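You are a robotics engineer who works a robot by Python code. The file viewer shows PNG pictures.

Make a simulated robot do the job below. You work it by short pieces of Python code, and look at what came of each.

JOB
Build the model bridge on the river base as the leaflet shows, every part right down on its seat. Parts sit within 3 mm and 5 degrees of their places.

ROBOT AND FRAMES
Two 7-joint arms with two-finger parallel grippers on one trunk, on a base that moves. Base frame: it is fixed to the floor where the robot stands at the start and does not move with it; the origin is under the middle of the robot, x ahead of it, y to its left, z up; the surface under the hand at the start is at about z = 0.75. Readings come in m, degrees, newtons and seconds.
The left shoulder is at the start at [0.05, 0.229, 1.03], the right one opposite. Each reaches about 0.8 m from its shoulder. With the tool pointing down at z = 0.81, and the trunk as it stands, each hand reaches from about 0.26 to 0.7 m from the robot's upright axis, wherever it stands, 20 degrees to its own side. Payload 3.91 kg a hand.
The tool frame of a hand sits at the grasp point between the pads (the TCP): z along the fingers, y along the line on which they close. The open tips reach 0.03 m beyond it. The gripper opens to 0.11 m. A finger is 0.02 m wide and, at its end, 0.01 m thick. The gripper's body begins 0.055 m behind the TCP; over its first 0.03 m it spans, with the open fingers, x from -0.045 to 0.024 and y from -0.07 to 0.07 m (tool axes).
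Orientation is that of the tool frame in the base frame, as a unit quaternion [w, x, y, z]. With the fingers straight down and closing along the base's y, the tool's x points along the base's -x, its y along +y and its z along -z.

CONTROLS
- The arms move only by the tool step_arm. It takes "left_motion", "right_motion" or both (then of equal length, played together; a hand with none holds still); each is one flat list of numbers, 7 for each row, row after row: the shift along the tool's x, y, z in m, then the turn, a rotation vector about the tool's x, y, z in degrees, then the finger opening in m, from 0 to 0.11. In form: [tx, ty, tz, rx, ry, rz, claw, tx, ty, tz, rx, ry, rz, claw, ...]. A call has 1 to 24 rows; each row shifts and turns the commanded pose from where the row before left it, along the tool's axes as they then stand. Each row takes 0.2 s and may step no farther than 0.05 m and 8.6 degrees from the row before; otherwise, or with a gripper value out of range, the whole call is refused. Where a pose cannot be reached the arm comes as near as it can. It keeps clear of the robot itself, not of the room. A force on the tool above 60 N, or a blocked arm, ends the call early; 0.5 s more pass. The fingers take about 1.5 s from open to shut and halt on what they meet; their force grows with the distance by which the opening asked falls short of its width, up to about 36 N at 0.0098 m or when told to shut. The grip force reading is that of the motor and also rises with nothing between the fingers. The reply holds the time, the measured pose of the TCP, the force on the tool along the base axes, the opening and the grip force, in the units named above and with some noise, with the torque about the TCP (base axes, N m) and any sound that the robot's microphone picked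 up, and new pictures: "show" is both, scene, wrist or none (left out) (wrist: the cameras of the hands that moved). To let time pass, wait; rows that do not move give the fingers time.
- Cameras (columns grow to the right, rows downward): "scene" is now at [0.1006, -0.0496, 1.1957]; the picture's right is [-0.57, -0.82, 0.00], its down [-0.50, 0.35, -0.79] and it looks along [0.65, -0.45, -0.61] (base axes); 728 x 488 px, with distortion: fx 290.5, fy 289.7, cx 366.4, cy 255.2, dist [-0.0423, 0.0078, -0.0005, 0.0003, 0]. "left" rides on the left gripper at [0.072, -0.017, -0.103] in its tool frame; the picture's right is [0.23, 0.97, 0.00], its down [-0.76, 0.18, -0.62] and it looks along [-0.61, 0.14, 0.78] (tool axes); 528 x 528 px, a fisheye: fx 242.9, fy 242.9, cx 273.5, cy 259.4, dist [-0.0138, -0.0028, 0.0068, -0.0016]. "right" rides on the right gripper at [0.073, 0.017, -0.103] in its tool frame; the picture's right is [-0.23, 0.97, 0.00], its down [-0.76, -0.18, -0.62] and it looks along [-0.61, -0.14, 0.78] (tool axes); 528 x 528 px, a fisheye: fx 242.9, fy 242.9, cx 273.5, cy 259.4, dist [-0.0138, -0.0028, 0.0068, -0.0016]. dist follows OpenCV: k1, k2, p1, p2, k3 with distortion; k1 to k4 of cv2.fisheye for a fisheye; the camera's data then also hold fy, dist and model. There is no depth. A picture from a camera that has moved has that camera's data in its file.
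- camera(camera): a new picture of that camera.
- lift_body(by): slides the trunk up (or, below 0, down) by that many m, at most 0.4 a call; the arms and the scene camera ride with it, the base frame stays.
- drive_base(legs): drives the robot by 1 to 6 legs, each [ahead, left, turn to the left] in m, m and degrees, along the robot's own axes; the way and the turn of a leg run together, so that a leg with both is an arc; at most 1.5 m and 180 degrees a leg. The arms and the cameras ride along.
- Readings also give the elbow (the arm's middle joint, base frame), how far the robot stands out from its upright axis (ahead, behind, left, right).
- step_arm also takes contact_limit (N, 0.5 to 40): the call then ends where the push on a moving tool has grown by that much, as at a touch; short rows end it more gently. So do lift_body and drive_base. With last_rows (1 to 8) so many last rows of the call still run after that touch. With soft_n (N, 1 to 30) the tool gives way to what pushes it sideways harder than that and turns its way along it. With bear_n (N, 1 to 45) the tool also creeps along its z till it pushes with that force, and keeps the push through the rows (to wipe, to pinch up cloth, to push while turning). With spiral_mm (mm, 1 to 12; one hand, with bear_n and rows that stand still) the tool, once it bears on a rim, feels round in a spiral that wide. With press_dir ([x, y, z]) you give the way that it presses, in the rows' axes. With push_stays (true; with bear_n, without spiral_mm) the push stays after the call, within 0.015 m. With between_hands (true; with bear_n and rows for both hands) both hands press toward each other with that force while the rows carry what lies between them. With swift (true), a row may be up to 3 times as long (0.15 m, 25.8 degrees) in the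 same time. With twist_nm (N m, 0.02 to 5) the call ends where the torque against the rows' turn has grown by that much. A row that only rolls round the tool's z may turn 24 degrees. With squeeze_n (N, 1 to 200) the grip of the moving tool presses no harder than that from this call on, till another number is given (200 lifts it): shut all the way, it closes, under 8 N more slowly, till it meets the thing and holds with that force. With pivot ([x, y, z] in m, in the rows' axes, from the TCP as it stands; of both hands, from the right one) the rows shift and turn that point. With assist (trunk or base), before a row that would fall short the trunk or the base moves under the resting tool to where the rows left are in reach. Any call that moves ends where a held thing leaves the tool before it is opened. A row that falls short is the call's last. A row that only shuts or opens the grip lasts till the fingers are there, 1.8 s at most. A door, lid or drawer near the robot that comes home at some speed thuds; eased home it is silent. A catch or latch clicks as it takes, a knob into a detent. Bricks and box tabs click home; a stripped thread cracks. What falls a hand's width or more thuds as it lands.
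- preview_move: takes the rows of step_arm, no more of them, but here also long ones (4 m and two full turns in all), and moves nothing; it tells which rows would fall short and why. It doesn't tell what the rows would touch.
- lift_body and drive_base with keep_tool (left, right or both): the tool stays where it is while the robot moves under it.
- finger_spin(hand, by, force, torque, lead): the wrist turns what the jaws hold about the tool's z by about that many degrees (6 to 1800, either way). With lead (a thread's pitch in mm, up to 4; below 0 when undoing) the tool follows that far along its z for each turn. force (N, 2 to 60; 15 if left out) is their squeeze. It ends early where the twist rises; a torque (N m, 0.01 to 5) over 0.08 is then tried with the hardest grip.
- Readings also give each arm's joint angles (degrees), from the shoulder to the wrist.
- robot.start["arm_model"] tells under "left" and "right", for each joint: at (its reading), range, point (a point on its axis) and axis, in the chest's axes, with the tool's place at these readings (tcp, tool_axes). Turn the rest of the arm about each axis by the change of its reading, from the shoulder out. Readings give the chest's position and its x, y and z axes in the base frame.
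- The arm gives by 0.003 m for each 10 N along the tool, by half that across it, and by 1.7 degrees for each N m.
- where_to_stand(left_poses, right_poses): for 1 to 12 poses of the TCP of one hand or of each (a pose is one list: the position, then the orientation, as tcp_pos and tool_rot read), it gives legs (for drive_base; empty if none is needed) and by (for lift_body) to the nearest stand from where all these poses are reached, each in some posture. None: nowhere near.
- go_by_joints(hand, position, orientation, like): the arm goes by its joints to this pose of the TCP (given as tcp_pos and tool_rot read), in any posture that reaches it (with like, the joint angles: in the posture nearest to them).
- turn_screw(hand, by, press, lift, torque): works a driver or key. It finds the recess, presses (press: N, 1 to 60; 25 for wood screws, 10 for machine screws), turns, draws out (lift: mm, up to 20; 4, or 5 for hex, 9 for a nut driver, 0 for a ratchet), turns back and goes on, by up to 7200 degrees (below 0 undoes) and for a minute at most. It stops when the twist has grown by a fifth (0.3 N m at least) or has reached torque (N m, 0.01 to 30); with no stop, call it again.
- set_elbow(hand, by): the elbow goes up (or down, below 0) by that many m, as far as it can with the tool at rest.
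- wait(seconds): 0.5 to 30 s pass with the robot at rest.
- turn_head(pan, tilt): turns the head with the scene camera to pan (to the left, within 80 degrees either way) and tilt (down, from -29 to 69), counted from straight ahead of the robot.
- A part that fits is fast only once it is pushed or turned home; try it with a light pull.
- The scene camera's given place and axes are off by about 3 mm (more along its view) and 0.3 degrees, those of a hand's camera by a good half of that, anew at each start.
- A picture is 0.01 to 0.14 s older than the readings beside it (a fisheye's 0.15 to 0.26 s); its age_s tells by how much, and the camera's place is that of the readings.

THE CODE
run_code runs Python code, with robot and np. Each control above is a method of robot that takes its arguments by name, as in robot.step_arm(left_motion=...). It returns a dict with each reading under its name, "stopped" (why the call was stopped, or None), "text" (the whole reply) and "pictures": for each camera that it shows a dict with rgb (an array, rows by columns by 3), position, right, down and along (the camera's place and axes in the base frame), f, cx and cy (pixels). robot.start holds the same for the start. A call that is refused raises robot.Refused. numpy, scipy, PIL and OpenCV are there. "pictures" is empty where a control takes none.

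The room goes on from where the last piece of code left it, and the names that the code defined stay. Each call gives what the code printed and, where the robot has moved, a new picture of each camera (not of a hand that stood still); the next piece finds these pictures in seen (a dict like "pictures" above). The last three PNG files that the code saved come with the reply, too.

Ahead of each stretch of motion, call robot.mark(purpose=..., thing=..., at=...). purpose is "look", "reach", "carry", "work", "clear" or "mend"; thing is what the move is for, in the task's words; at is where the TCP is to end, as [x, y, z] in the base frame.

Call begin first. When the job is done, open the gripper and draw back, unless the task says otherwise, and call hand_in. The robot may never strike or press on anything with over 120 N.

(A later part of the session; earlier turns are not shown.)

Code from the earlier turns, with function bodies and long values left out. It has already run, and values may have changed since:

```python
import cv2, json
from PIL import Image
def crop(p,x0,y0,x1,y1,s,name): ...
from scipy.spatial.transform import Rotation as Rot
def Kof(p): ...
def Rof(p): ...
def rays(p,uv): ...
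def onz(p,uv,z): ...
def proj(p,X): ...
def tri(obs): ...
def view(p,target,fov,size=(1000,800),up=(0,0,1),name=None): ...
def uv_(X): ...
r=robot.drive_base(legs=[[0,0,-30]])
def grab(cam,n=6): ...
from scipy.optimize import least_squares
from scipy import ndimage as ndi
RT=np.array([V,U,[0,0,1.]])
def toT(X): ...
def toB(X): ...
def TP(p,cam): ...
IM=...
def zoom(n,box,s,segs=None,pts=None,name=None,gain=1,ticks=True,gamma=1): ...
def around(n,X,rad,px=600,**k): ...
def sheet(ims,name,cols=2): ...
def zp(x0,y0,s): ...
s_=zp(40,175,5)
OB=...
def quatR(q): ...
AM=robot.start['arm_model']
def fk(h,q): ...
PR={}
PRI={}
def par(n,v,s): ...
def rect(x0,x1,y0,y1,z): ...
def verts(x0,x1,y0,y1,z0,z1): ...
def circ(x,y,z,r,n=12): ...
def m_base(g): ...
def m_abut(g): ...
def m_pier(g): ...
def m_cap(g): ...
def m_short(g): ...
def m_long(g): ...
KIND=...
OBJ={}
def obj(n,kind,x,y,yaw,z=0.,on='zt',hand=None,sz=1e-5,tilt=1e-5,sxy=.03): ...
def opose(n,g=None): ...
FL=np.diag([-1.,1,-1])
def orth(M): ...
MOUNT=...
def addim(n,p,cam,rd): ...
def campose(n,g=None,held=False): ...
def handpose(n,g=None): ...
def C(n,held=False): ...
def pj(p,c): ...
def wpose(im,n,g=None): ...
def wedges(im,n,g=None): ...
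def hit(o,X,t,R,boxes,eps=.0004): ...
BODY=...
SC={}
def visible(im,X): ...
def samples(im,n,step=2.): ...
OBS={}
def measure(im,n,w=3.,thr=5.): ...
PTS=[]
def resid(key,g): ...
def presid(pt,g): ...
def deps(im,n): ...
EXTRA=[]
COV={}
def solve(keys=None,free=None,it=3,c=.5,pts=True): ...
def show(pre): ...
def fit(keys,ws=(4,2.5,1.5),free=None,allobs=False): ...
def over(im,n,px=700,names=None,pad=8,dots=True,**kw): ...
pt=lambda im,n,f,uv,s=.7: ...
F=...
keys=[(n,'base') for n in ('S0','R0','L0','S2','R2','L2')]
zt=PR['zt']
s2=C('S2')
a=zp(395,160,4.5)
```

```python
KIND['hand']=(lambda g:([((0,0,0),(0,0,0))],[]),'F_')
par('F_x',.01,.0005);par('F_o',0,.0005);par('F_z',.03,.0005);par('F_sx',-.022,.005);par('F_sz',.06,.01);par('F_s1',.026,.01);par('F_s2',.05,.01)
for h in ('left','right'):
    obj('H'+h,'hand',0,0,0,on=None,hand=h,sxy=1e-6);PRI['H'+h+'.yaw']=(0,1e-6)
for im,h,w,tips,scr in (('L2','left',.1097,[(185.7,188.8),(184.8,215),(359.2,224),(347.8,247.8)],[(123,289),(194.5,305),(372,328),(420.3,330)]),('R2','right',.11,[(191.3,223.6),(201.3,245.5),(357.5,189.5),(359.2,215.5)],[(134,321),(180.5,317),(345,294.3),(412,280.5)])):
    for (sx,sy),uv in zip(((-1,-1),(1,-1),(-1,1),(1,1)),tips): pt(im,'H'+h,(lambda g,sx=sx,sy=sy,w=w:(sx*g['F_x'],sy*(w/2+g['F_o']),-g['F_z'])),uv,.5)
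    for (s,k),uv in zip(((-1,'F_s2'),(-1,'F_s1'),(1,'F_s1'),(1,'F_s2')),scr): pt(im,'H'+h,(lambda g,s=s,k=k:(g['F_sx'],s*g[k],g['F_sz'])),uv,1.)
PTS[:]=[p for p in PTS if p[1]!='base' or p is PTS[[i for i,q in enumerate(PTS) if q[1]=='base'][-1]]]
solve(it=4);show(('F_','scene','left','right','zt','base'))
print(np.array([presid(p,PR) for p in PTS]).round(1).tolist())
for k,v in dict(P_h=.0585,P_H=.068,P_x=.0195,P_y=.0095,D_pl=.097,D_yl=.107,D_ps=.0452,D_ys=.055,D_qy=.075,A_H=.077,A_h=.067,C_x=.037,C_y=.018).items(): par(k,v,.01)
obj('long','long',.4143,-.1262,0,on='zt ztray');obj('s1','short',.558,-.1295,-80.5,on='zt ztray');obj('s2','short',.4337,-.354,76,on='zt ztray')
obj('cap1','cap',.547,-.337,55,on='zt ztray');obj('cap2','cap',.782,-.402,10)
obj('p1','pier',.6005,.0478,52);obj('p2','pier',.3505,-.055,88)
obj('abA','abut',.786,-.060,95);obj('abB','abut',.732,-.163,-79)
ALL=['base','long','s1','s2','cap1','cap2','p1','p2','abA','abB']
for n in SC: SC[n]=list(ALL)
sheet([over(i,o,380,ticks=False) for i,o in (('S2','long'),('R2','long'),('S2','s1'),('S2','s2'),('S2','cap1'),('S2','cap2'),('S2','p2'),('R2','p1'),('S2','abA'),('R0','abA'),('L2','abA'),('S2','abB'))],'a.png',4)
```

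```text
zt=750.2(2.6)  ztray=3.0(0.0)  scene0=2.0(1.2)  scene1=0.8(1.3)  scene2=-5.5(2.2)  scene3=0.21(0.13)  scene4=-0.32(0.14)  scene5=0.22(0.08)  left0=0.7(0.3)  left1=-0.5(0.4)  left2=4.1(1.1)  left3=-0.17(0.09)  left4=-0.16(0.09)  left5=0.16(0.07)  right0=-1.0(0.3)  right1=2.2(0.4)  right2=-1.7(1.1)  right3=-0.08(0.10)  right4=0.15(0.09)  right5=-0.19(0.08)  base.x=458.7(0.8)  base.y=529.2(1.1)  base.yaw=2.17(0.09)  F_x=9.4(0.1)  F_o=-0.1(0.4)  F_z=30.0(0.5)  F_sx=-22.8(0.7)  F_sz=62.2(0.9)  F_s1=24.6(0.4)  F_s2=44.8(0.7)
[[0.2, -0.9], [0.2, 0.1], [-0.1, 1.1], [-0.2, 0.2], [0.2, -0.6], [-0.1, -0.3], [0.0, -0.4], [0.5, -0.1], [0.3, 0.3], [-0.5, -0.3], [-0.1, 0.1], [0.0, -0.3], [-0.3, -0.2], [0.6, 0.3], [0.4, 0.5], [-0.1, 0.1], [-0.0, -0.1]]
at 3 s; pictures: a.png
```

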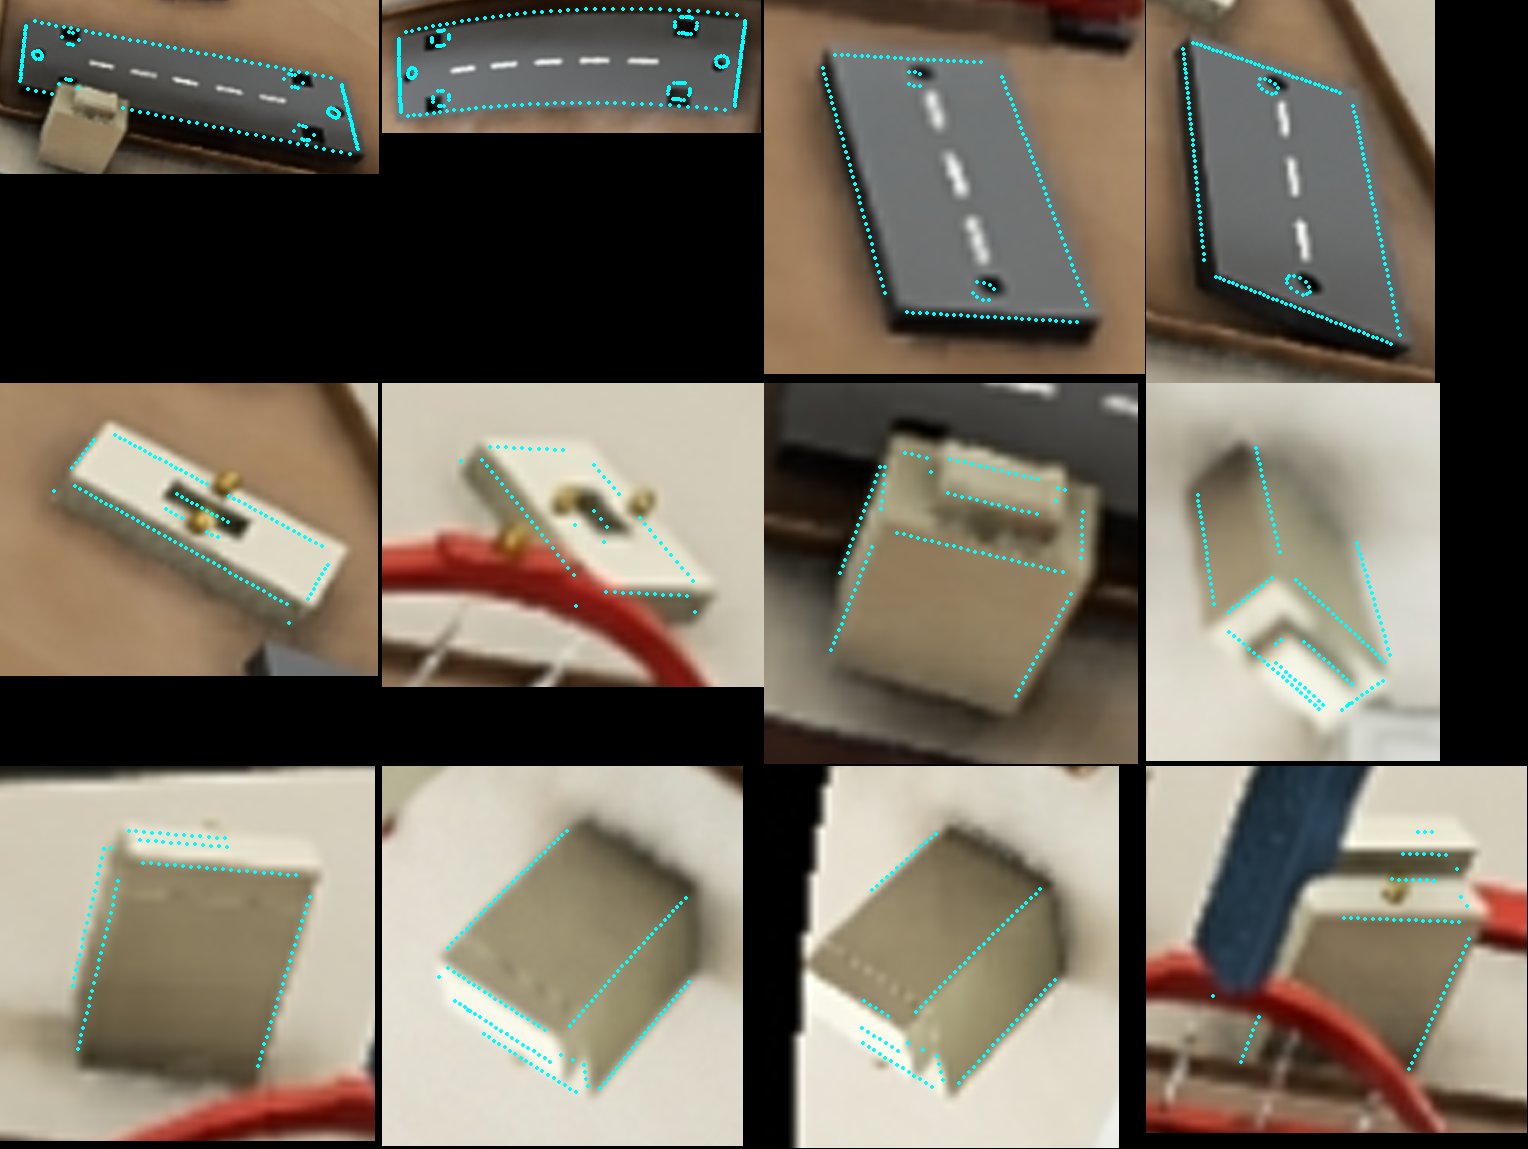

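```python
PRI['zt']=(.75,.002);PR['P_h']=.061;PR['P_H']=.072;PR['C_h']=.014;PR['A_H']=.08;PR['A_h']=.069;PR['D_h']=.011;PR['D_qx']=.0215
for n,d in dict(s1=(.002,-.002),s2=(.001,-.002),cap1=(.002,-.002),cap2=(0,-.002),p2=(.001,-.001),abA=(.001,-.001),abB=(.001,-.002)).items(): PR[n+'.x']+=d[0];PR[n+'.y']+=d[1]
K={'long':['S2','R2'],'s1':['S2','R2','R0'],'s2':['S2','R2'],'cap1':['S2','R2'],'cap2':['S2','R2'],'p1':['S0','S2','R0','R2','L2'],'p2':['S0','S2','R2'],'abA':['S2','R0','L2'],'abB':['S2','R0']}
keys=[(i,o) for o,v in K.items() for i in v]
fit(keys,(2.5,2,1.5),free=lambda n:n[:2] in('A_','P_','C_','D_') or (n.split('.')[0] in K))
fit(keys,(1.5,1.2),allobs=True)
for p_ in ('A_','P_','C_','D_','B_',('scene','left','right'),('zt','base'),tuple(k+'.' for k in K)): show(p_)
sheet([over(i,o,380,ticks=False) for i,o in (('S2','long'),('R2','cap1'),('S2','s1'),('S2','s2'),('S2','cap1'),('S2','cap2'),('S2','p2'),('R2','p1'),('S2','abA'),('R0','abA'),('R0','abB'),('S2','abB'))],'a.png',4)
```

```text
{('S2', 'long'): (127, 0.1), ('R2', 'long'): (170, 0.13), ('S2', 's1'): (65, 0.21), ('R2', 's1'): (104, 0.1), ('R0', 's1'): (31, 1.18), ('S2', 's2'): (108, 0.11), ('R2', 's2'): (58, 0.1), ('S2', 'cap1'): (59, 0.06), ('R2', 'cap1'): (51, 0.09), ('S2', 'cap2'): (32, 0.1), ('R2', 'cap2'): (32, 0.11), ('S0', 'p1'): (38, 0.2), ('S2', 'p1'): (33, 0.26), ('R0', 'p1'): (63, 0.48), ('R2', 'p1'): (70, 0.31), ('L2', 'p1'): (62, 0.31), ('S0', 'p2'): (60, 0.19), ('S2', 'p2'): (57, 0.13), ('R2', 'p2'): (78, 0.3), ('S2', 'abA'): (44, 0.18), ('R0', 'abA'): (57, 0.28), ('L2', 'abA'): (45, 0.13), ('S2', 'abB'): (35, 0.12), ('R0', 'abB'): (20, 0.25)}
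{('S2', 'long'): (125, 0.09), ('R2', 'long'): (163, 0.13), ('S2', 's1'): (65, 0.09), ('R2', 's1'): (103, 0.11), ('R0', 's1'): (32, 0.24), ('S2', 's2'): (109, 0.09), ('R2', 's2'): (58, 0.13), ('S2', 'cap1'): (59, 0.06), ('R2', 'cap1'): (50, 0.07), ('S2', 'cap2'): (31, 0.07), ('R2', 'cap2'): (29, 0.08), ('S0', 'p1'): (37, 0.18), ('S2', 'p1'): (33, 0.2), ('R0', 'p1'): (63, 0.28), ('R2', 'p1'): (66, 0.19), ('L2', 'p1'): (62, 0.27), ('S0', 'p2'): (58, 0.18), ('S2', 'p2'): (55, 0.14), ('R2', 'p2'): (75, 0.18), ('S2', 'abA'): (44, 0.09), ('R0', 'abA'): (56, 0.08), ('L2', 'abA'): (45, 0.08), ('S2', 'abB'): (35, 0.13), ('R0', 'abB'): (20, 0.07)}
A_x=28.8(0.3)  A_y=20.1(0.3)  A_h=64.7(1.6)  A_t=20.1(0.6)  A_H=76.5(1.6)
P_x=20.1(0.1)  P_y=10.0(0.1)  P_h=59.7(1.5)  P_a=11.9(0.1)  P_b=6.2(0.1)  P_H=67.8(1.5)
C_x=38.4(0.2)  C_y=18.5(0.3)  C_h=9.9(2.4)  C_a=12.1(0.5)  C_b=5.5(0.4)  C_p=10.0(10.0)
D_x=29.2(0.2)  D_ys=56.7(0.3)  D_yl=109.5(0.4)  D_h=8.5(2.3)  D_ps=45.8(0.2)  D_pl=98.5(0.3)  D_r=3.1(0.1)  D_qx=21.0(0.1)  D_qy=78.4(0.3)  D_qa=5.2(0.1)  D_qb=6.3(0.1)
B_L=277.8(0.7)  B_W=88.6(0.3)  B_hb=38.6(1.5)  B_hr=28.5(1.5)  B_yb=169.4(0.5)  B_yr=245.4(0.6)  B_hm=108.0(1.5)  B_wr=28.6(0.2)  B_pw=29.3(0.1)  B_p0=203.9(0.5)  B_sl=20.2(0.2)  B_sy=109.6(0.3)  B_sw=10.2(0.1)  B_lw=1.6(0.1)
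scene0=1.5(0.8)  scene1=0.6(0.9)  scene2=-5.9(1.1)  scene3=0.15(0.08)  scene4=-0.25(0.09)  scene5=0.28(0.07)  left0=0.7(0.2)  left1=-0.5(0.4)  left2=4.1(1.0)  left3=-0.16(0.09)  left4=-0.17(0.07)  left5=0.20(0.06)  right0=-0.8(0.2)  right1=2.3(0.4)  right2=-1.8(1.0)  right3=-0.05(0.08)  right4=0.10(0.07)  right5=-0.25(0.06)
zt=749.8(1.5)  ztray=3.2(1.7)  base.x=458.9(0.7)  base.y=529.0(0.9)  base.yaw=2.13(0.08)
long.x=416.8(0.7)  long.y=-129.6(0.7)  long.yaw=-0.19(0.09)  s1.x=562.5(0.9)  s1.y=-133.1(0.8)  s1.yaw=-80.64(0.23)  s2.x=436.1(1.0)  s2.y=-359.9(1.3)  s2.yaw=76.17(0.27)  cap1.x=552.1(1.2)  cap1.y=-343.7(1.5)  cap1.yaw=55.20(0.68)  cap2.x=789.9(3.0)  cap2.y=-409.6(2.6)  cap2.yaw=10.94(1.32)  p1.x=603.2(0.9)  p1.y=46.3(0.5)  p1.yaw=52.30(0.61)  p2.x=351.9(0.6)  p2.y=-56.8(0.6)  p2.yaw=85.34(0.61)  abA.x=790.6(1.6)  abA.y=-62.9(0.9)  abA.yaw=94.20(0.75)  abB.x=741.7(1.6)  abB.y=-169.2(1.2)  abB.yaw=-76.29(1.12)
at 3 s; pictures: a.png
```

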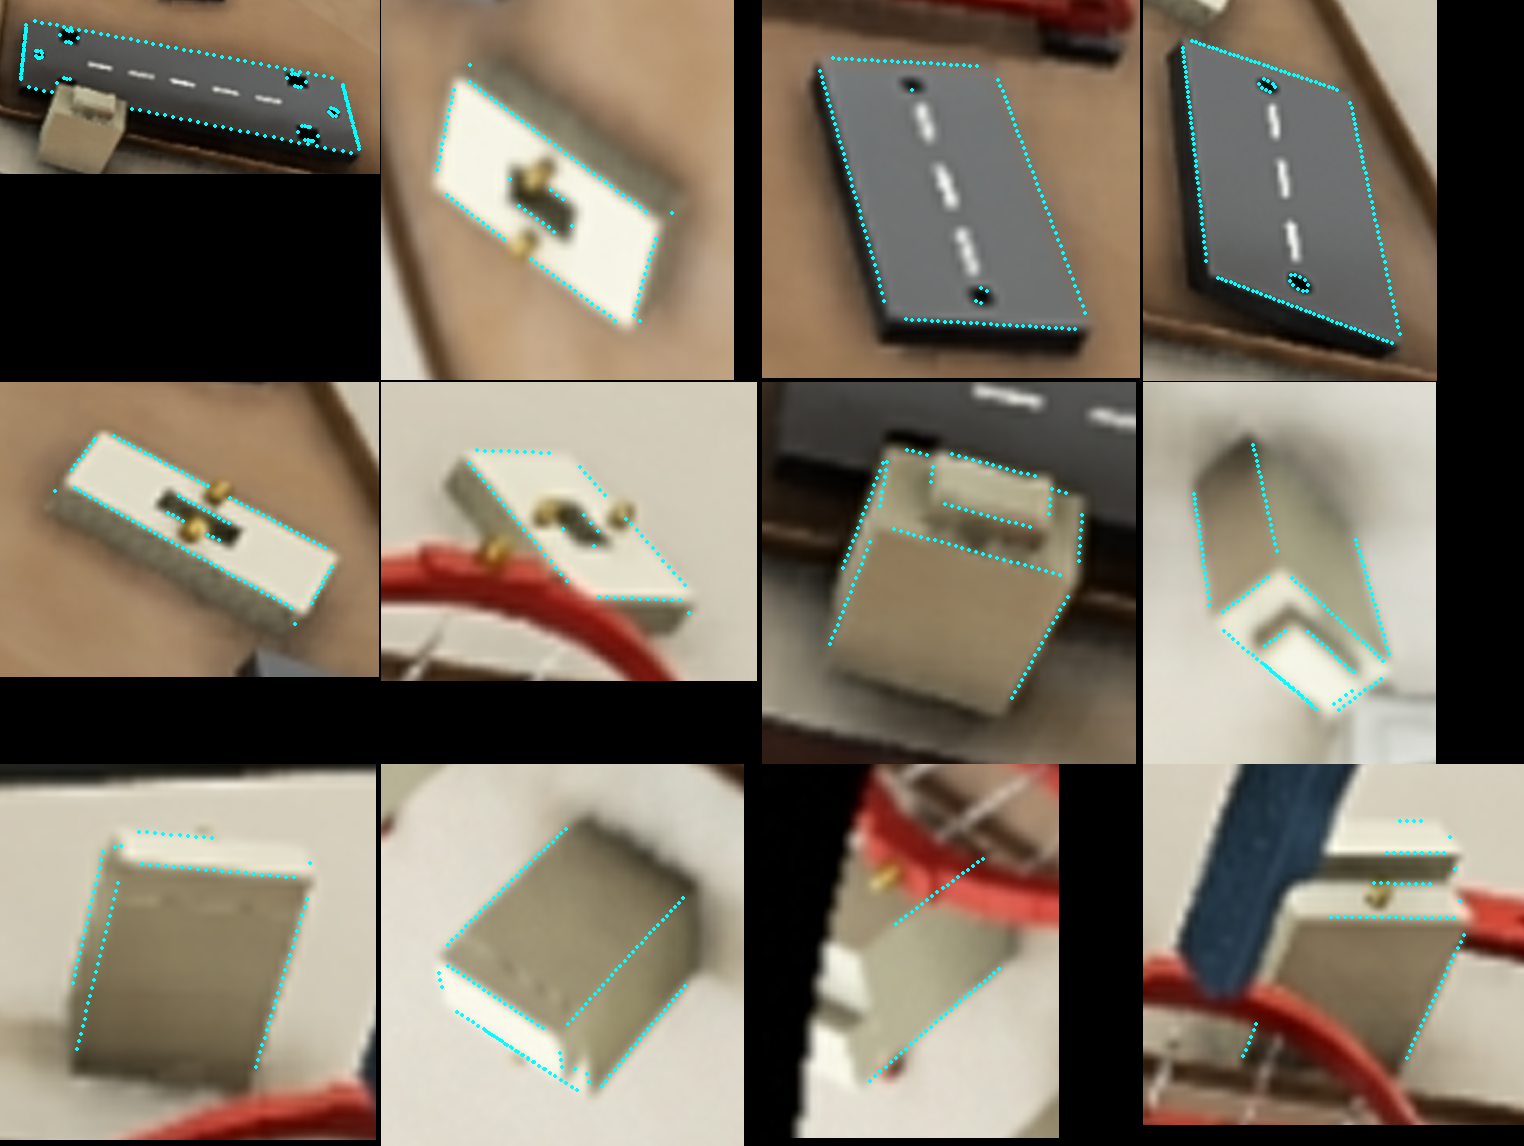

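```python
sheet([zoom('S2',(0,250,260,410),3.2,gamma=.6),zoom('S0',(0,280,280,460),3,gamma=.6),zoom('L0',(200,150,370,330),4,gamma=.6),zoom('L2',(430,180,528,330),4.5,gamma=.6)],'a.png')
sheet([zoom('S2',(540,380,728,488),4,gamma=.6),zoom('R2',(220,0,420,60),4,gamma=.6)],'b.png')
print('leaflet top',tri([(C('S2'),(423.5,86.5)),(C('R0'),(52.5,386))]),onz(C('S2'),[(250,199),(403,222)],.75))
for z in (.95,.98,1.0): print(z,onz(C('S2'),[(252.5,77),(423.5,86.5)],z))
print('knee',tri([(C('R2'),(372,22)),(C('L2'),(295,12))]))
def Hq(yaw):
    q=Rot.from_matrix(RT.T@Rot.from_euler('z',yaw,degrees=True).as_matrix()@FL).as_quat();return [float(q[3]),*map(float,q[:3])]
print(robot.where_to_stand(right_poses=[[*map(float,toB([.742,-.169,.82])),*Hq(14)]])['text'])
print(robot.where_to_stand(left_poses=[[*map(float,toB([.79,-.063,.82])),*Hq(184)]],right_poses=[[*map(float,toB([.742,-.169,.82])),*Hq(14)]])['text'])
```

```text
leaflet top (array([0.8089, 0.081 , 1.0108]), [9.110277074974661e-05, 9.110277074979347e-05]) [[0.6633 0.4977 0.75  ]
 [0.6618 0.0813 0.75  ]]
0.95 [[1.0467 0.6531 0.95  ]
 [1.0493 0.0992 0.95  ]]
0.98 [[0.9281 0.5745 0.98  ]
 [0.9304 0.0902 0.98  ]]
1.0 [[0.8491 0.5221 1.    ]
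 [0.8511 0.0842 1.    ]]
knee (array([0.1278, 0.207 , 0.3654]), [0.000689426345677291, 0.0006894263456773607])
legs: [[0.15, 0.0, 0.0]]
by: 0.0
legs: None
by: None
at 3 s; pictures: scene, a.png, b.png
```

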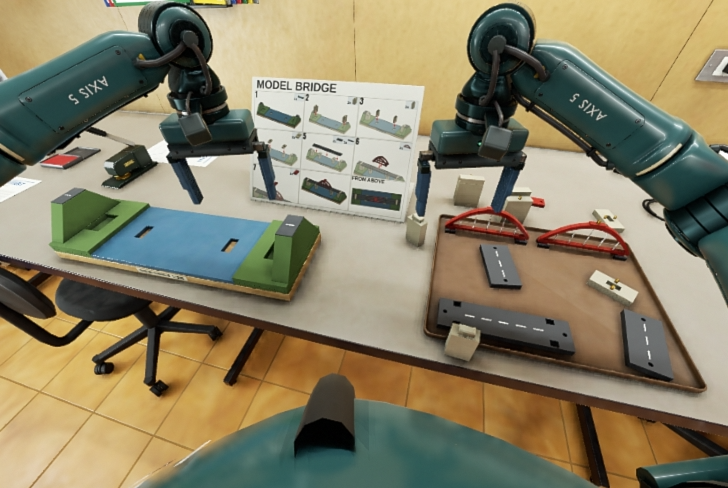

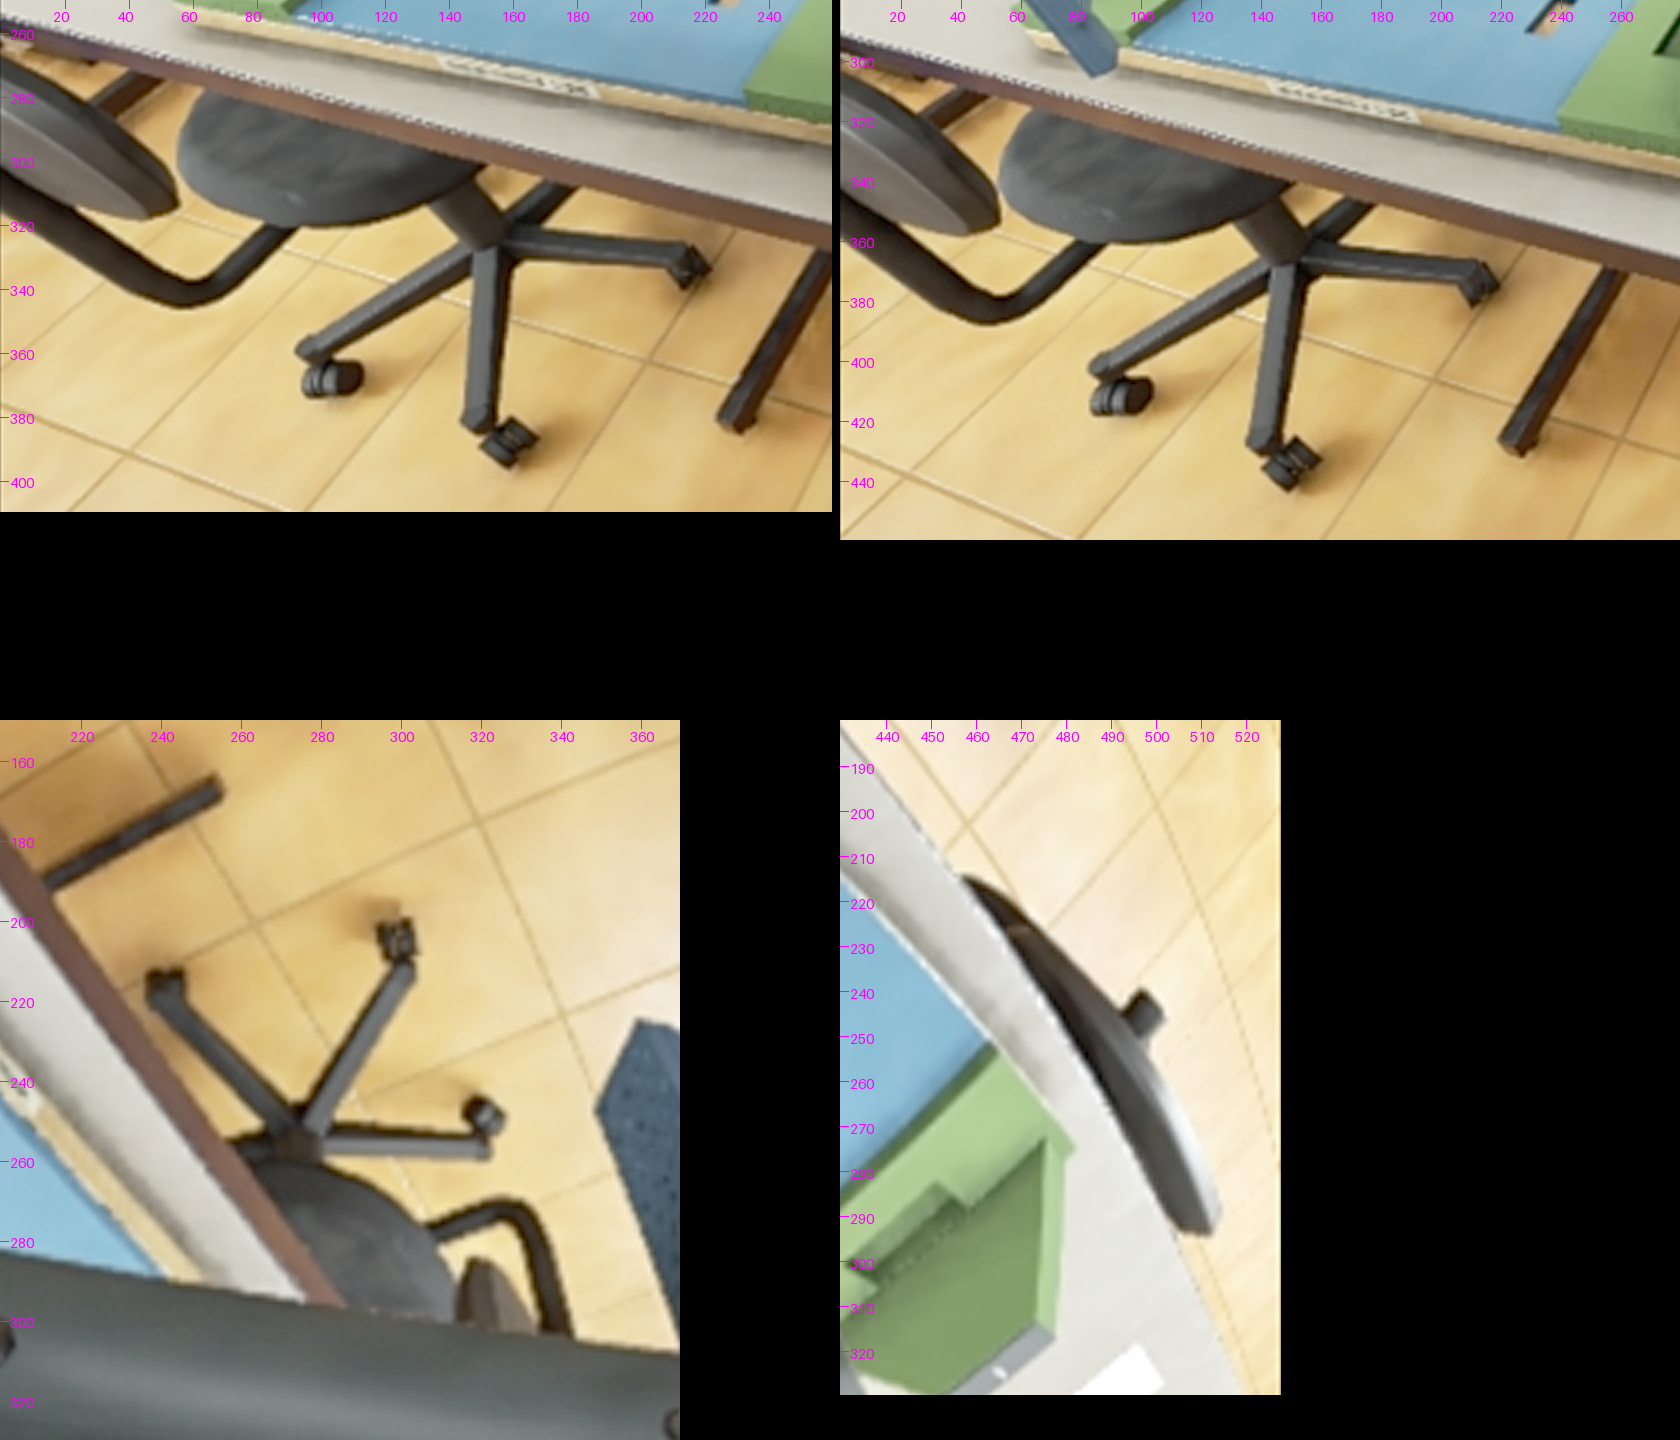

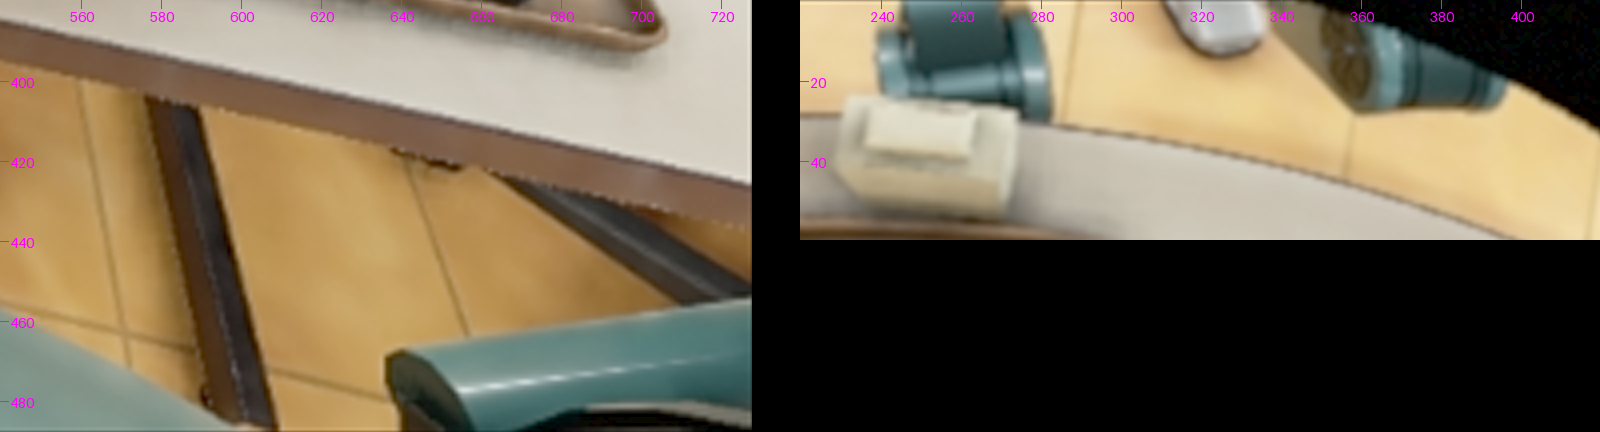

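```python
print('chair back',tri([(C('S2'),(55,313)),(C('L0'),(316,285))]),tri([(C('S2'),(55,313)),(C('L2'),(456,214))]))
print('foot',onz(C('S2'),[(600,485),(583,405)],.03),onz(C('S2'),[(670,424),(725,455)],.03),onz(C('S2'),[(670,424),(725,455)],.4))
LAST=r
def stand(rd=None):
    x,y,h=(rd or LAST)['robot x, y, heading'];p=toT([x,y,0]);return np.array([p[0],p[1],h+49.])
def after(legs):
    s=stand().copy()
    for a,l,t in legs:
        h=np.radians(s[2]);th=np.radians(t)
        if abs(th)>1e-6: A=np.array([[np.sin(th),np.cos(th)-1],[1-np.cos(th),np.sin(th)]])/th
        else: A=np.eye(2)
        s[:2]+=np.array([[np.cos(h),-np.sin(h)],[np.sin(h),np.cos(h)]])@A@[a,l];s[2]+=t
    return s
PZ=lambda p,yaw:[*map(float,toB(p)),*Hq(yaw)]
for x in (.79,.82,.86,.9,.95,1.0,1.1):
    for hand in ('right','left'):
        q=robot.where_to_stand(**{hand+'_poses':[PZ([x,-.2,.82],0)]})
        print(x,hand,q['legs'],q['by'],after(q['legs']) if q['legs'] is not None else None)
```

```text
chair back (array([0.3006, 0.9359, 0.5637]), [0.0009083271497874108, 0.0009083271497874756]) (array([0.2943, 0.8514, 0.5948]), [0.02438716840207814, 0.024387168402078205])
foot [[ 0.3926 -0.6647  0.03  ]
 [ 0.6458 -0.6713  0.03  ]] [[ 0.646  -0.97    0.03  ]
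 [ 0.5803 -1.1108  0.03  ]] [[ 0.4726 -0.6515  0.4   ]
 [ 0.4278 -0.7474  0.4   ]]
0.79 right [[0.075, -0.075, 0.0], [0.0, 0.0, 30.0]] 0.0 [ 0.0927 -0.0454 49.2   ]
0.79 left [[0.0, -0.375, 0.0], [0.0, 0.0, -60.0]] 0.0 [  0.1206  -0.3533 -40.8   ]
0.82 right [[0.075, -0.15, 0.0], [0.0, 0.0, 30.0]] 0.0 [ 0.1174 -0.1162 49.2   ]
0.82 left [[0.075, -0.15, 0.0], [0.0, 0.0, -90.0]] 0.0 [  0.1174  -0.1162 -70.8   ]
0.86 right [[0.075, -0.15, 0.0], [0.0, 0.0, 30.0]] 0.0 [ 0.1174 -0.1162 49.2   ]
0.86 left [[0.075, -0.15, 0.0], [0.0, 0.0, -90.0]] 0.0 [  0.1174  -0.1162 -70.8   ]
0.9 right [[0.075, -0.15, 0.0], [0.0, 0.0, 60.0]] 0.0 [ 0.1174 -0.1162 79.2   ]
0.9 left [[0.075, -0.15, 0.0], [0.0, 0.0, -90.0]] 0.0 [  0.1174  -0.1162 -70.8   ]
0.95 right None None None
0.95 left None None None
1.0 right None None None
1.0 left None None None
1.1 right None None None
1.1 left None None None
at 3 s; pictures: scene
```

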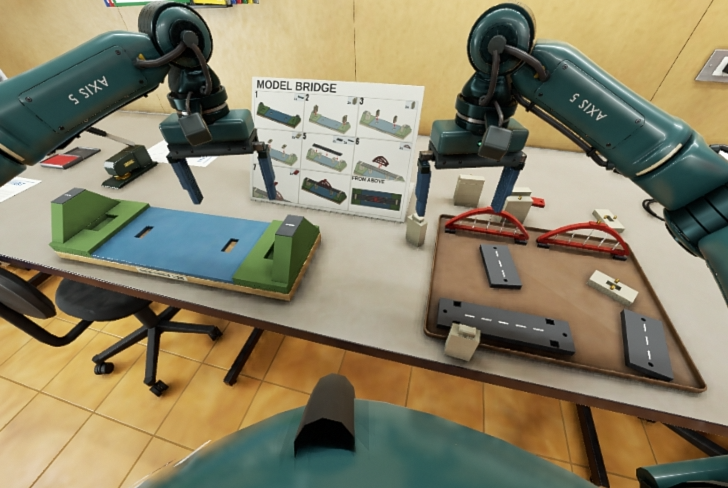

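```python
def Rz(d): return Rot.from_euler('z',d,degrees=True).as_matrix()
def fk_all(h,q):
    m=AM[h];R=np.eye(3);t=np.zeros(3);P_=[];A_=[]
    for i in range(7):
        ax=np.array(m['axis'][i]);ax=ax/np.linalg.norm(ax);p=np.array(m['point'][i]);P_.append(R@p+t);A_.append(R@ax)
        Ri=cv2.Rodrigues(ax*np.radians(q[i]-m['at'][i]))[0];t=t+R@(p-Ri@p);R=R@Ri
    return R@np.array(m['tcp'])+t,R@orth(np.array(m['tool_axes']).T)@FL,np.array(P_),np.array(A_)
def ik(h,st,p,yaw,q0,zc=1.0305,ez=0.0):
    pl=Rz(-st[2])@(np.array(p)-[st[0],st[1],zc]);Rl=Rz(yaw-st[2]);rg=np.array(AM[h]['range']).copy();rg[6]=(-900,900)
    def f(q):
        t,R,P_,_=fk_all(h,q);return np.r_[(t-pl)*1000,cv2.Rodrigues(R@Rl.T)[0].ravel()*100,(P_[3][2]-ez)*5]
    s=least_squares(f,np.clip(q0,rg[:,0]+1,rg[:,1]-1),bounds=(rg[:,0],rg[:,1]),max_nfev=60);q=s.x.copy();q[6]=(q[6]+180)%360-180
    el=Rz(st[2])@fk_all(h,q)[2][3]+[st[0],st[1],zc]
    return q,np.linalg.norm(s.fun[:6]),el
tb,Rb=opose('base');BY=np.degrees(PR['base.yaw'])
def bp(y,z,x=0): 
    t,R=opose('base');p=t+R@[x,y,0];p[2]=z;return p
TG={'abA':([.79,-.063,.82],-176),'abA^':([.79,-.063,.92],-176),'abB':([.742,-.169,.82],-166),'abB^':([.742,-.169,.93],-166),'pockR':(bp(-.2245,.85),-88),'pockL':(bp(.2245,.85),-88),'pockL^':(bp(.2245,.93),-88),
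'p1':([.603,.046,.81],-128),'p2':([.352,-.057,.81],-95),'slotR':(bp(-.11,.83),-88),'slotL':(bp(.11,.83),2),'cap1':([.552,-.344,.785],-125),'cap2':([.79,-.41,.785],-169),'long':([.417,-.13,.785],-90),'s1':([.5625,-.133,.785],-170),'s2':([.436,-.36,.785],-194),'mid':(bp(0,.88),-88),'mid^':(bp(0,.98),-88),'deckL':(bp(.166,.88),-88),'ar1':([.645,-.108,.83],-90),'ar2':([.645,-.31,.83],-90),'brace':([.81,-.23,.785],-90)}
q0=np.array(r['right_joint angles'])
for st in ([.11,.30,45],[.11,.27,55]):
    print(st,'shoulder',Rz(st[2])@[.05,-.229,0]+[st[0],st[1],0])
    for k,(p,y) in TG.items():
        q,e,el=ik('right',st,p,y,q0);print(f'{k:7s}',q.round(0),round(e,1),el.round(2))
q=robot.where_to_stand(right_poses=[PZ(*TG[k]) for k in ('abA','abB','pockR','pockL')]);print(q['text'],after(q['legs']) if q['legs'] is not None else None)
q=robot.where_to_stand(right_poses=[PZ(*TG[k]) for k in ('abA','abB','pockR','slotL','cap1','s2','ar2','p2')]);print(q['text'],after(q['legs']) if q['legs'] is not None else None)
```

```text
[0.11, 0.3, 45] shoulder [0.3073 0.1734 0.    ]
abA     [ 68. 103. -80.  64. -80.  81.   2.] 0.0 [ 0.49 -0.08  1.05]
abA^    [ 86. 101. -71.  62. -97. 104.   2.] 0.0 [ 0.5  -0.07  1.04]
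abB     [ 77. 111. -91.  58. -79.  81. -24.] 0.0 [ 0.45 -0.1   1.05]
abB^    [ 80. 110. -67.  55. -95. 103. -24.] 0.0 [ 0.46 -0.1   1.05]
pockR   [ 107.   75. -106.  144.  -82.   88.   21.] 9.2 [0.58 0.03 1.06]
pockL   [ 90. -15. -87.  32. -93.  92.   0.] 0.0 [0.44 0.45 1.03]
pockL^  [  92.  -21.  -56.   25. -121.  105.   -5.] 0.0 [0.42 0.46 1.05]
p1      [ 75. 128. -90. 124. -89.  75. -11.] 0.0 [ 0.37 -0.13  1.08]
p2      [ -48.  127. -107.  142.  -91.  -60.  -59.] 0.2 [0.58 0.08 1.15]
slotR   [ 89.  51. -91. 131. -92.  89.  33.] 0.0 [0.62 0.16 1.03]
slotL   [ 90.  13. -91.  81. -90.  89. -68.] 0.0 [0.56 0.36 1.03]
cap1    [  74.  128. -118.   47.  -53.   69. -101.] 0.1 [ 0.36 -0.13  1.07]
cap2    [ -17.   83. -140.    7.   71.   46.  -66.] 74.7 [ 0.5  -0.06  0.99]
long    [  25.  147. -121.  123.  -18.   18. -144.] 0.0 [ 0.36 -0.04  1.25]
s1      [  89.  146. -100.  105.  -92.   79.   -6.] 0.0 [ 0.27 -0.13  1.03]
s2      [  80.  147. -113.   59.  -67.   71.  -35.] 0.0 [ 0.26 -0.13  1.07]
mid     [ 89.  31. -82. 109. -88.  97.  31.] 0.0 [0.6  0.27 1.03]
mid^    [ 90.  26. -64. 103. -83. 115.  32.] 0.0 [0.59 0.29 1.04]
deckL   [ 92.   1. -86.  62. -90.  95.  14.] 0.0 [0.52 0.4  1.05]
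ar1     [ 88. 132. -92.  96. -89.  87. -81.] 0.0 [ 0.35 -0.13  1.04]
ar2     [  88.  119.  -94.   38.  -84.   87. -126.] 0.0 [ 0.41 -0.12  1.03]
brace   [  52.   85.  -97.    8.  -47.   74. -126.] 16.8 [ 0.55 -0.02  1.  ]
[0.11, 0.27, 55] shoulder [0.3263 0.1796 0.    ]
abA     [ 62. 117. -87.  70. -70.  73.   1.] 0.0 [ 0.5  -0.07  1.09]
abA^    [ 87. 115. -73.  68. -94. 103.   3.] 0.0 [ 0.5  -0.08  1.04]
abB     [ 88. 125. -95.  62. -86.  85. -22.] 0.0 [ 0.45 -0.11  1.04]
abB^    [  93.  122.  -70.   59. -103.  108.  -24.] 0.0 [ 0.46 -0.1   1.03]
pockR   [ 121.   82. -120.  144.  -79.   89.   24.] 17.8 [0.61 0.05 1.05]
pockL   [ 89.  -3. -85.  40. -94.  93.   6.] 0.0 [0.47 0.45 1.03]
pockL^  [  92.   -7.  -67.   35. -108.  105.    3.] 0.0 [0.46 0.46 1.05]
p1      [ 87. 142. -96. 127. -93.  82. -12.] 0.0 [ 0.36 -0.13  1.04]
p2      [ -34.  115. -126.  141.  -90.  -63.  -63.] 0.1 [0.59 0.06 1.14]
slotR   [ 90.  60. -93. 134. -92.  88.  37.] 0.0 [0.64 0.17 1.03]
slotL   [ 90.  22. -92.  85. -90.  88. -64.] 0.0 [0.58 0.36 1.03]
cap1    [  78.  141. -121.   48.  -55.   69. -102.] 0.0 [ 0.37 -0.13  1.07]
cap2    [ 108.  111. -124.    7.  -76.   48.  -58.] 70.7 [ 0.52 -0.06  0.99]
long    [  20.  143. -137.  123.   33.   20.  167.] 0.0 [ 0.43 -0.01  1.25]
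s1      [  45.  147. -113.  107.  -53.   39.  -22.] 0.0 [ 0.37 -0.08  1.2 ]
s2      [  65.  147. -143.   58.  -26.   57.  -52.] 0.0 [ 0.34 -0.12  1.12]
mid     [ 89.  40. -82. 112. -88.  97.  35.] 0.0 [0.62 0.28 1.03]
mid^    [ 90.  35. -64. 106. -82. 115.  36.] 0.0 [0.61 0.3  1.04]
deckL   [ 88.  11. -79.  67. -96.  99.  18.] 0.0 [0.54 0.41 1.02]
ar1     [ 90. 145. -92.  98. -90.  88. -82.] 0.0 [ 0.35 -0.13  1.03]
ar2     [  82.  132. -102.   42.  -73.   82. -127.] 0.0 [ 0.42 -0.12  1.05]
brace   [ 119.  100. -124.    7.  -86.   79. -126.] 11.7 [ 0.56 -0.02  1.  ]
legs: None
by: None None
legs: [[0.15, 0.075, 0.0], [0.0, 0.0, 60.0]]
by: -0.2 [ 0.1142  0.121  79.2   ]
at 3 s; pictures: scene
```

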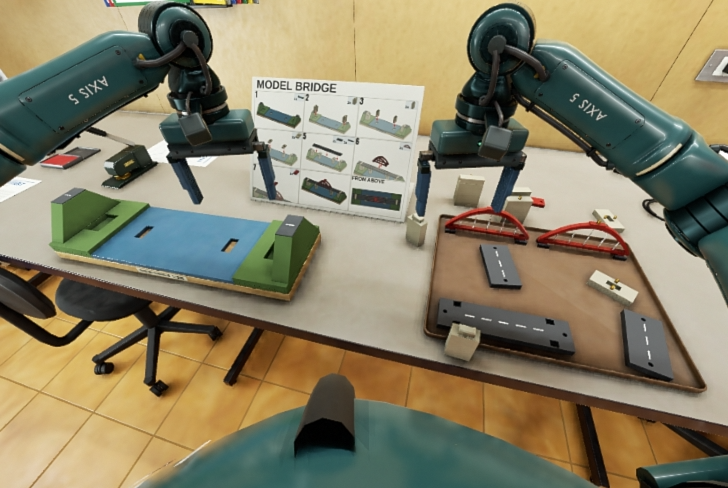

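```python
def leg_to(st):
    s=stand();th=np.radians(st[2]-s[2]);d=(Rz(-s[2])@[st[0]-s[0],st[1]-s[1],0])[:2]
    A=np.array([[np.sin(th),np.cos(th)-1],[1-np.cos(th),np.sin(th)]])/th if abs(th)>1e-6 else np.eye(2)
    a,l=np.linalg.solve(A,d);return [float(a),float(l),float(st[2]-s[2])]
def hp(h='right',rd=None):
    rd=rd or LAST;R=RT@quatR(rd[h+'_tool_rot'])@FL;return toT(rd[h+'_tcp_pos']),orth(R)
def yawof(R): return np.degrees(np.arctan2(R[1,0],R[0,0]))
def rep(rd,h='right'):
    global LAST
    LAST=rd;p,R=hp(h)
    print('t',rd['time'],'stopped',rd['stopped'],'| pos',p,'yaw %.2f'%yawof(R),'tilt',np.degrees(R[:2,2]).round(2),'F',toT(rd[h+'_force']).round(1),'M',toT(rd[h+'_moment']).round(2),'w',rd[h+'_width'],'gf',rd[h+'_gripper_force'],'q',rd[h+'_joint angles'],'elbow',toT(rd[h+'_elbow']).round(2),'stand',stand().round(3))
    known=('time','left_','right_','trunk travel','robot x','stands out','chest','head pan')
    ex=[l for l in rd['text'].split('\n') if not l.startswith(known)]
    if ex: print('   >>',ex)
def mark(purpose,thing,at): robot.mark(purpose=purpose,thing=thing,at=[round(float(v),4) for v in toB(at)])
NP=[2]
def snap(cams=('right','scene'),n=8):
    NP[0]+=1;out=[]
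    for c in cams:
        nm=c[0].upper()+str(NP[0]);addim(nm,grab(c,n if c!='scene' else 3),c,LAST);SC[nm]=list(ALL);out.append(nm)
    print('pictures',out);return out
def drive(st):
    rep(robot.drive_base(legs=[leg_to(st)]))
mark('reach','first abutment',[.598,.243,.955])
drive([.11,.17,30])
snap(('right','left','scene'))
keys=[('R3','base'),('L3','base'),('S3','base')]
fit(keys,(3,2),free=lambda n:'~' in n);fit(keys,(1.5,1.2),allobs=True)
for p_ in ('B_',('scene','left','right'),('zt','base'),('R3','L3','S3')): show(p_)
```

```text
t 5.2 stopped None | pos [0.5982 0.2408 0.9539] yaw 30.00 tilt [0. 0.] F [0.3 1.2 0.1] M [ 0.    0.04 -0.01] w 0.11 gf 0.0 q [84.9, 37.9, -62.0, 98.8, -90.3, 115.1, -120.2] elbow [ 0.57 -0.03  1.02] stand [ 0.114  0.17  29.6  ]
pictures ['R3', 'L3', 'S3']
{('R3', 'base'): (320, 0.14), ('L3', 'base'): (250, 0.11), ('S3', 'base'): (319, 0.09)}
{('R3', 'base'): (320, 0.13), ('L3', 'base'): (250, 0.08), ('S3', 'base'): (320, 0.08)}
B_L=278.7(0.4)  B_W=88.8(0.2)  B_hb=38.3(1.5)  B_hr=28.3(1.5)  B_yb=169.9(0.3)  B_yr=246.2(0.4)  B_hm=107.9(1.4)  B_wr=28.6(0.1)  B_pw=29.3(0.1)  B_p0=204.6(0.3)  B_sl=20.4(0.1)  B_sy=110.0(0.2)  B_sw=10.3(0.1)  B_lw=1.5(0.1)
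scene0=2.0(0.7)  scene1=1.1(0.8)  scene2=-6.3(1.0)  scene3=0.19(0.07)  scene4=-0.31(0.07)  scene5=0.27(0.06)  left0=0.6(0.2)  left1=-0.5(0.4)  left2=4.0(1.0)  left3=-0.18(0.08)  left4=-0.16(0.06)  left5=0.18(0.05)  right0=-0.8(0.2)  right1=2.3(0.4)  right2=-1.8(1.0)  right3=-0.08(0.07)  right4=0.11(0.06)  right5=-0.25(0.06)
zt=749.7(1.5)  ztray=2.9(1.7)  base.x=458.9(0.6)  base.y=529.9(0.6)  base.yaw=2.13(0.06)
R3~0=0.1(0.4)  R3~1=0.6(0.3)  R3~2=-0.1(0.4)  R3~3=0.01(0.05)  R3~4=-0.01(0.05)  R3~5=-0.01(0.05)  L3~0=0.3(0.4)  L3~1=-0.6(0.4)  L3~2=-0.0(0.3)  L3~3=-0.04(0.05)  L3~4=-0.02(0.05)  L3~5=-0.01(0.05)  S3~0=0.0(0.4)  S3~1=-0.0(0.4)  S3~2=-0.0(0.4)  S3~3=-0.00(0.04)  S3~4=-0.00(0.05)  S3~5=0.01(0.04)
at 5 s; pictures: scene, right, left
```

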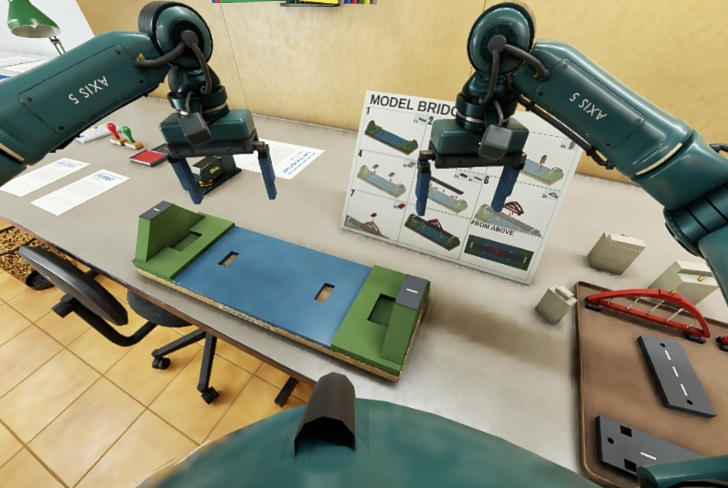

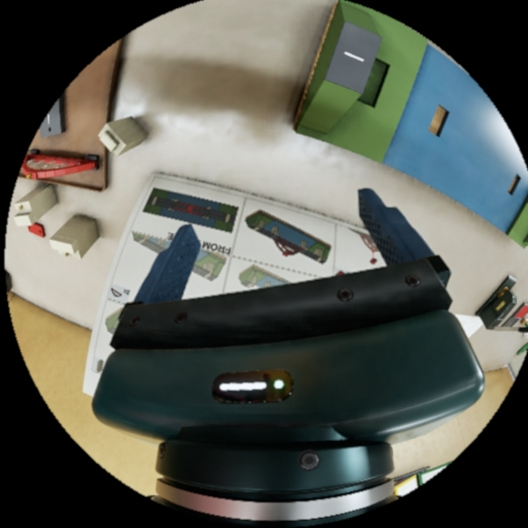

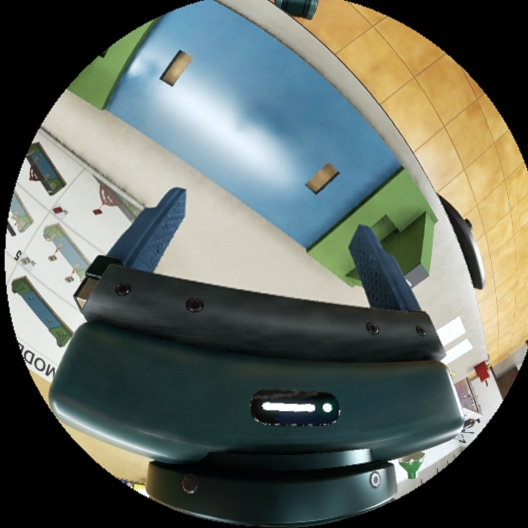

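```python
def plane(im,o,ex,ey,W,H,res,gamma=1):
    xs,ys=np.meshgrid(np.arange(int(W/res))*res,np.arange(int(H/res))*res)
    X=np.array(o)+xs[...,None]*np.array(ex)+ys[...,None]*np.array(ey)
    uv=proj(C(im),X.reshape(-1,3)).reshape(*xs.shape,2).astype(np.float32)
    a=cv2.remap(IM[im]['rgb'],uv[...,0],uv[...,1],cv2.INTER_CUBIC)
    return Image.fromarray((255*(a/255.)**gamma).astype(np.uint8))
ey=np.array([.662-.809,0,.75-1.011]);ey/=np.linalg.norm(ey)
plane('R3',np.array([.809,.40,1.011])+ey*.12,(0,-1,0),ey,.33,.19,.00022,.7).save('a.png')
plane('L3',[.809,.51,1.011],(0,-1,0),ey,.33,.31,.0003,.8).save('b.png')
sheet([over('R3','abA',600,pad=30),over('S3','abA',600,pad=30),over('R3','abB',600,pad=20),over('S3','abB',600,pad=20)],'c.png')
```

```text
at 5 s; pictures: a.png, b.png, c.png
```

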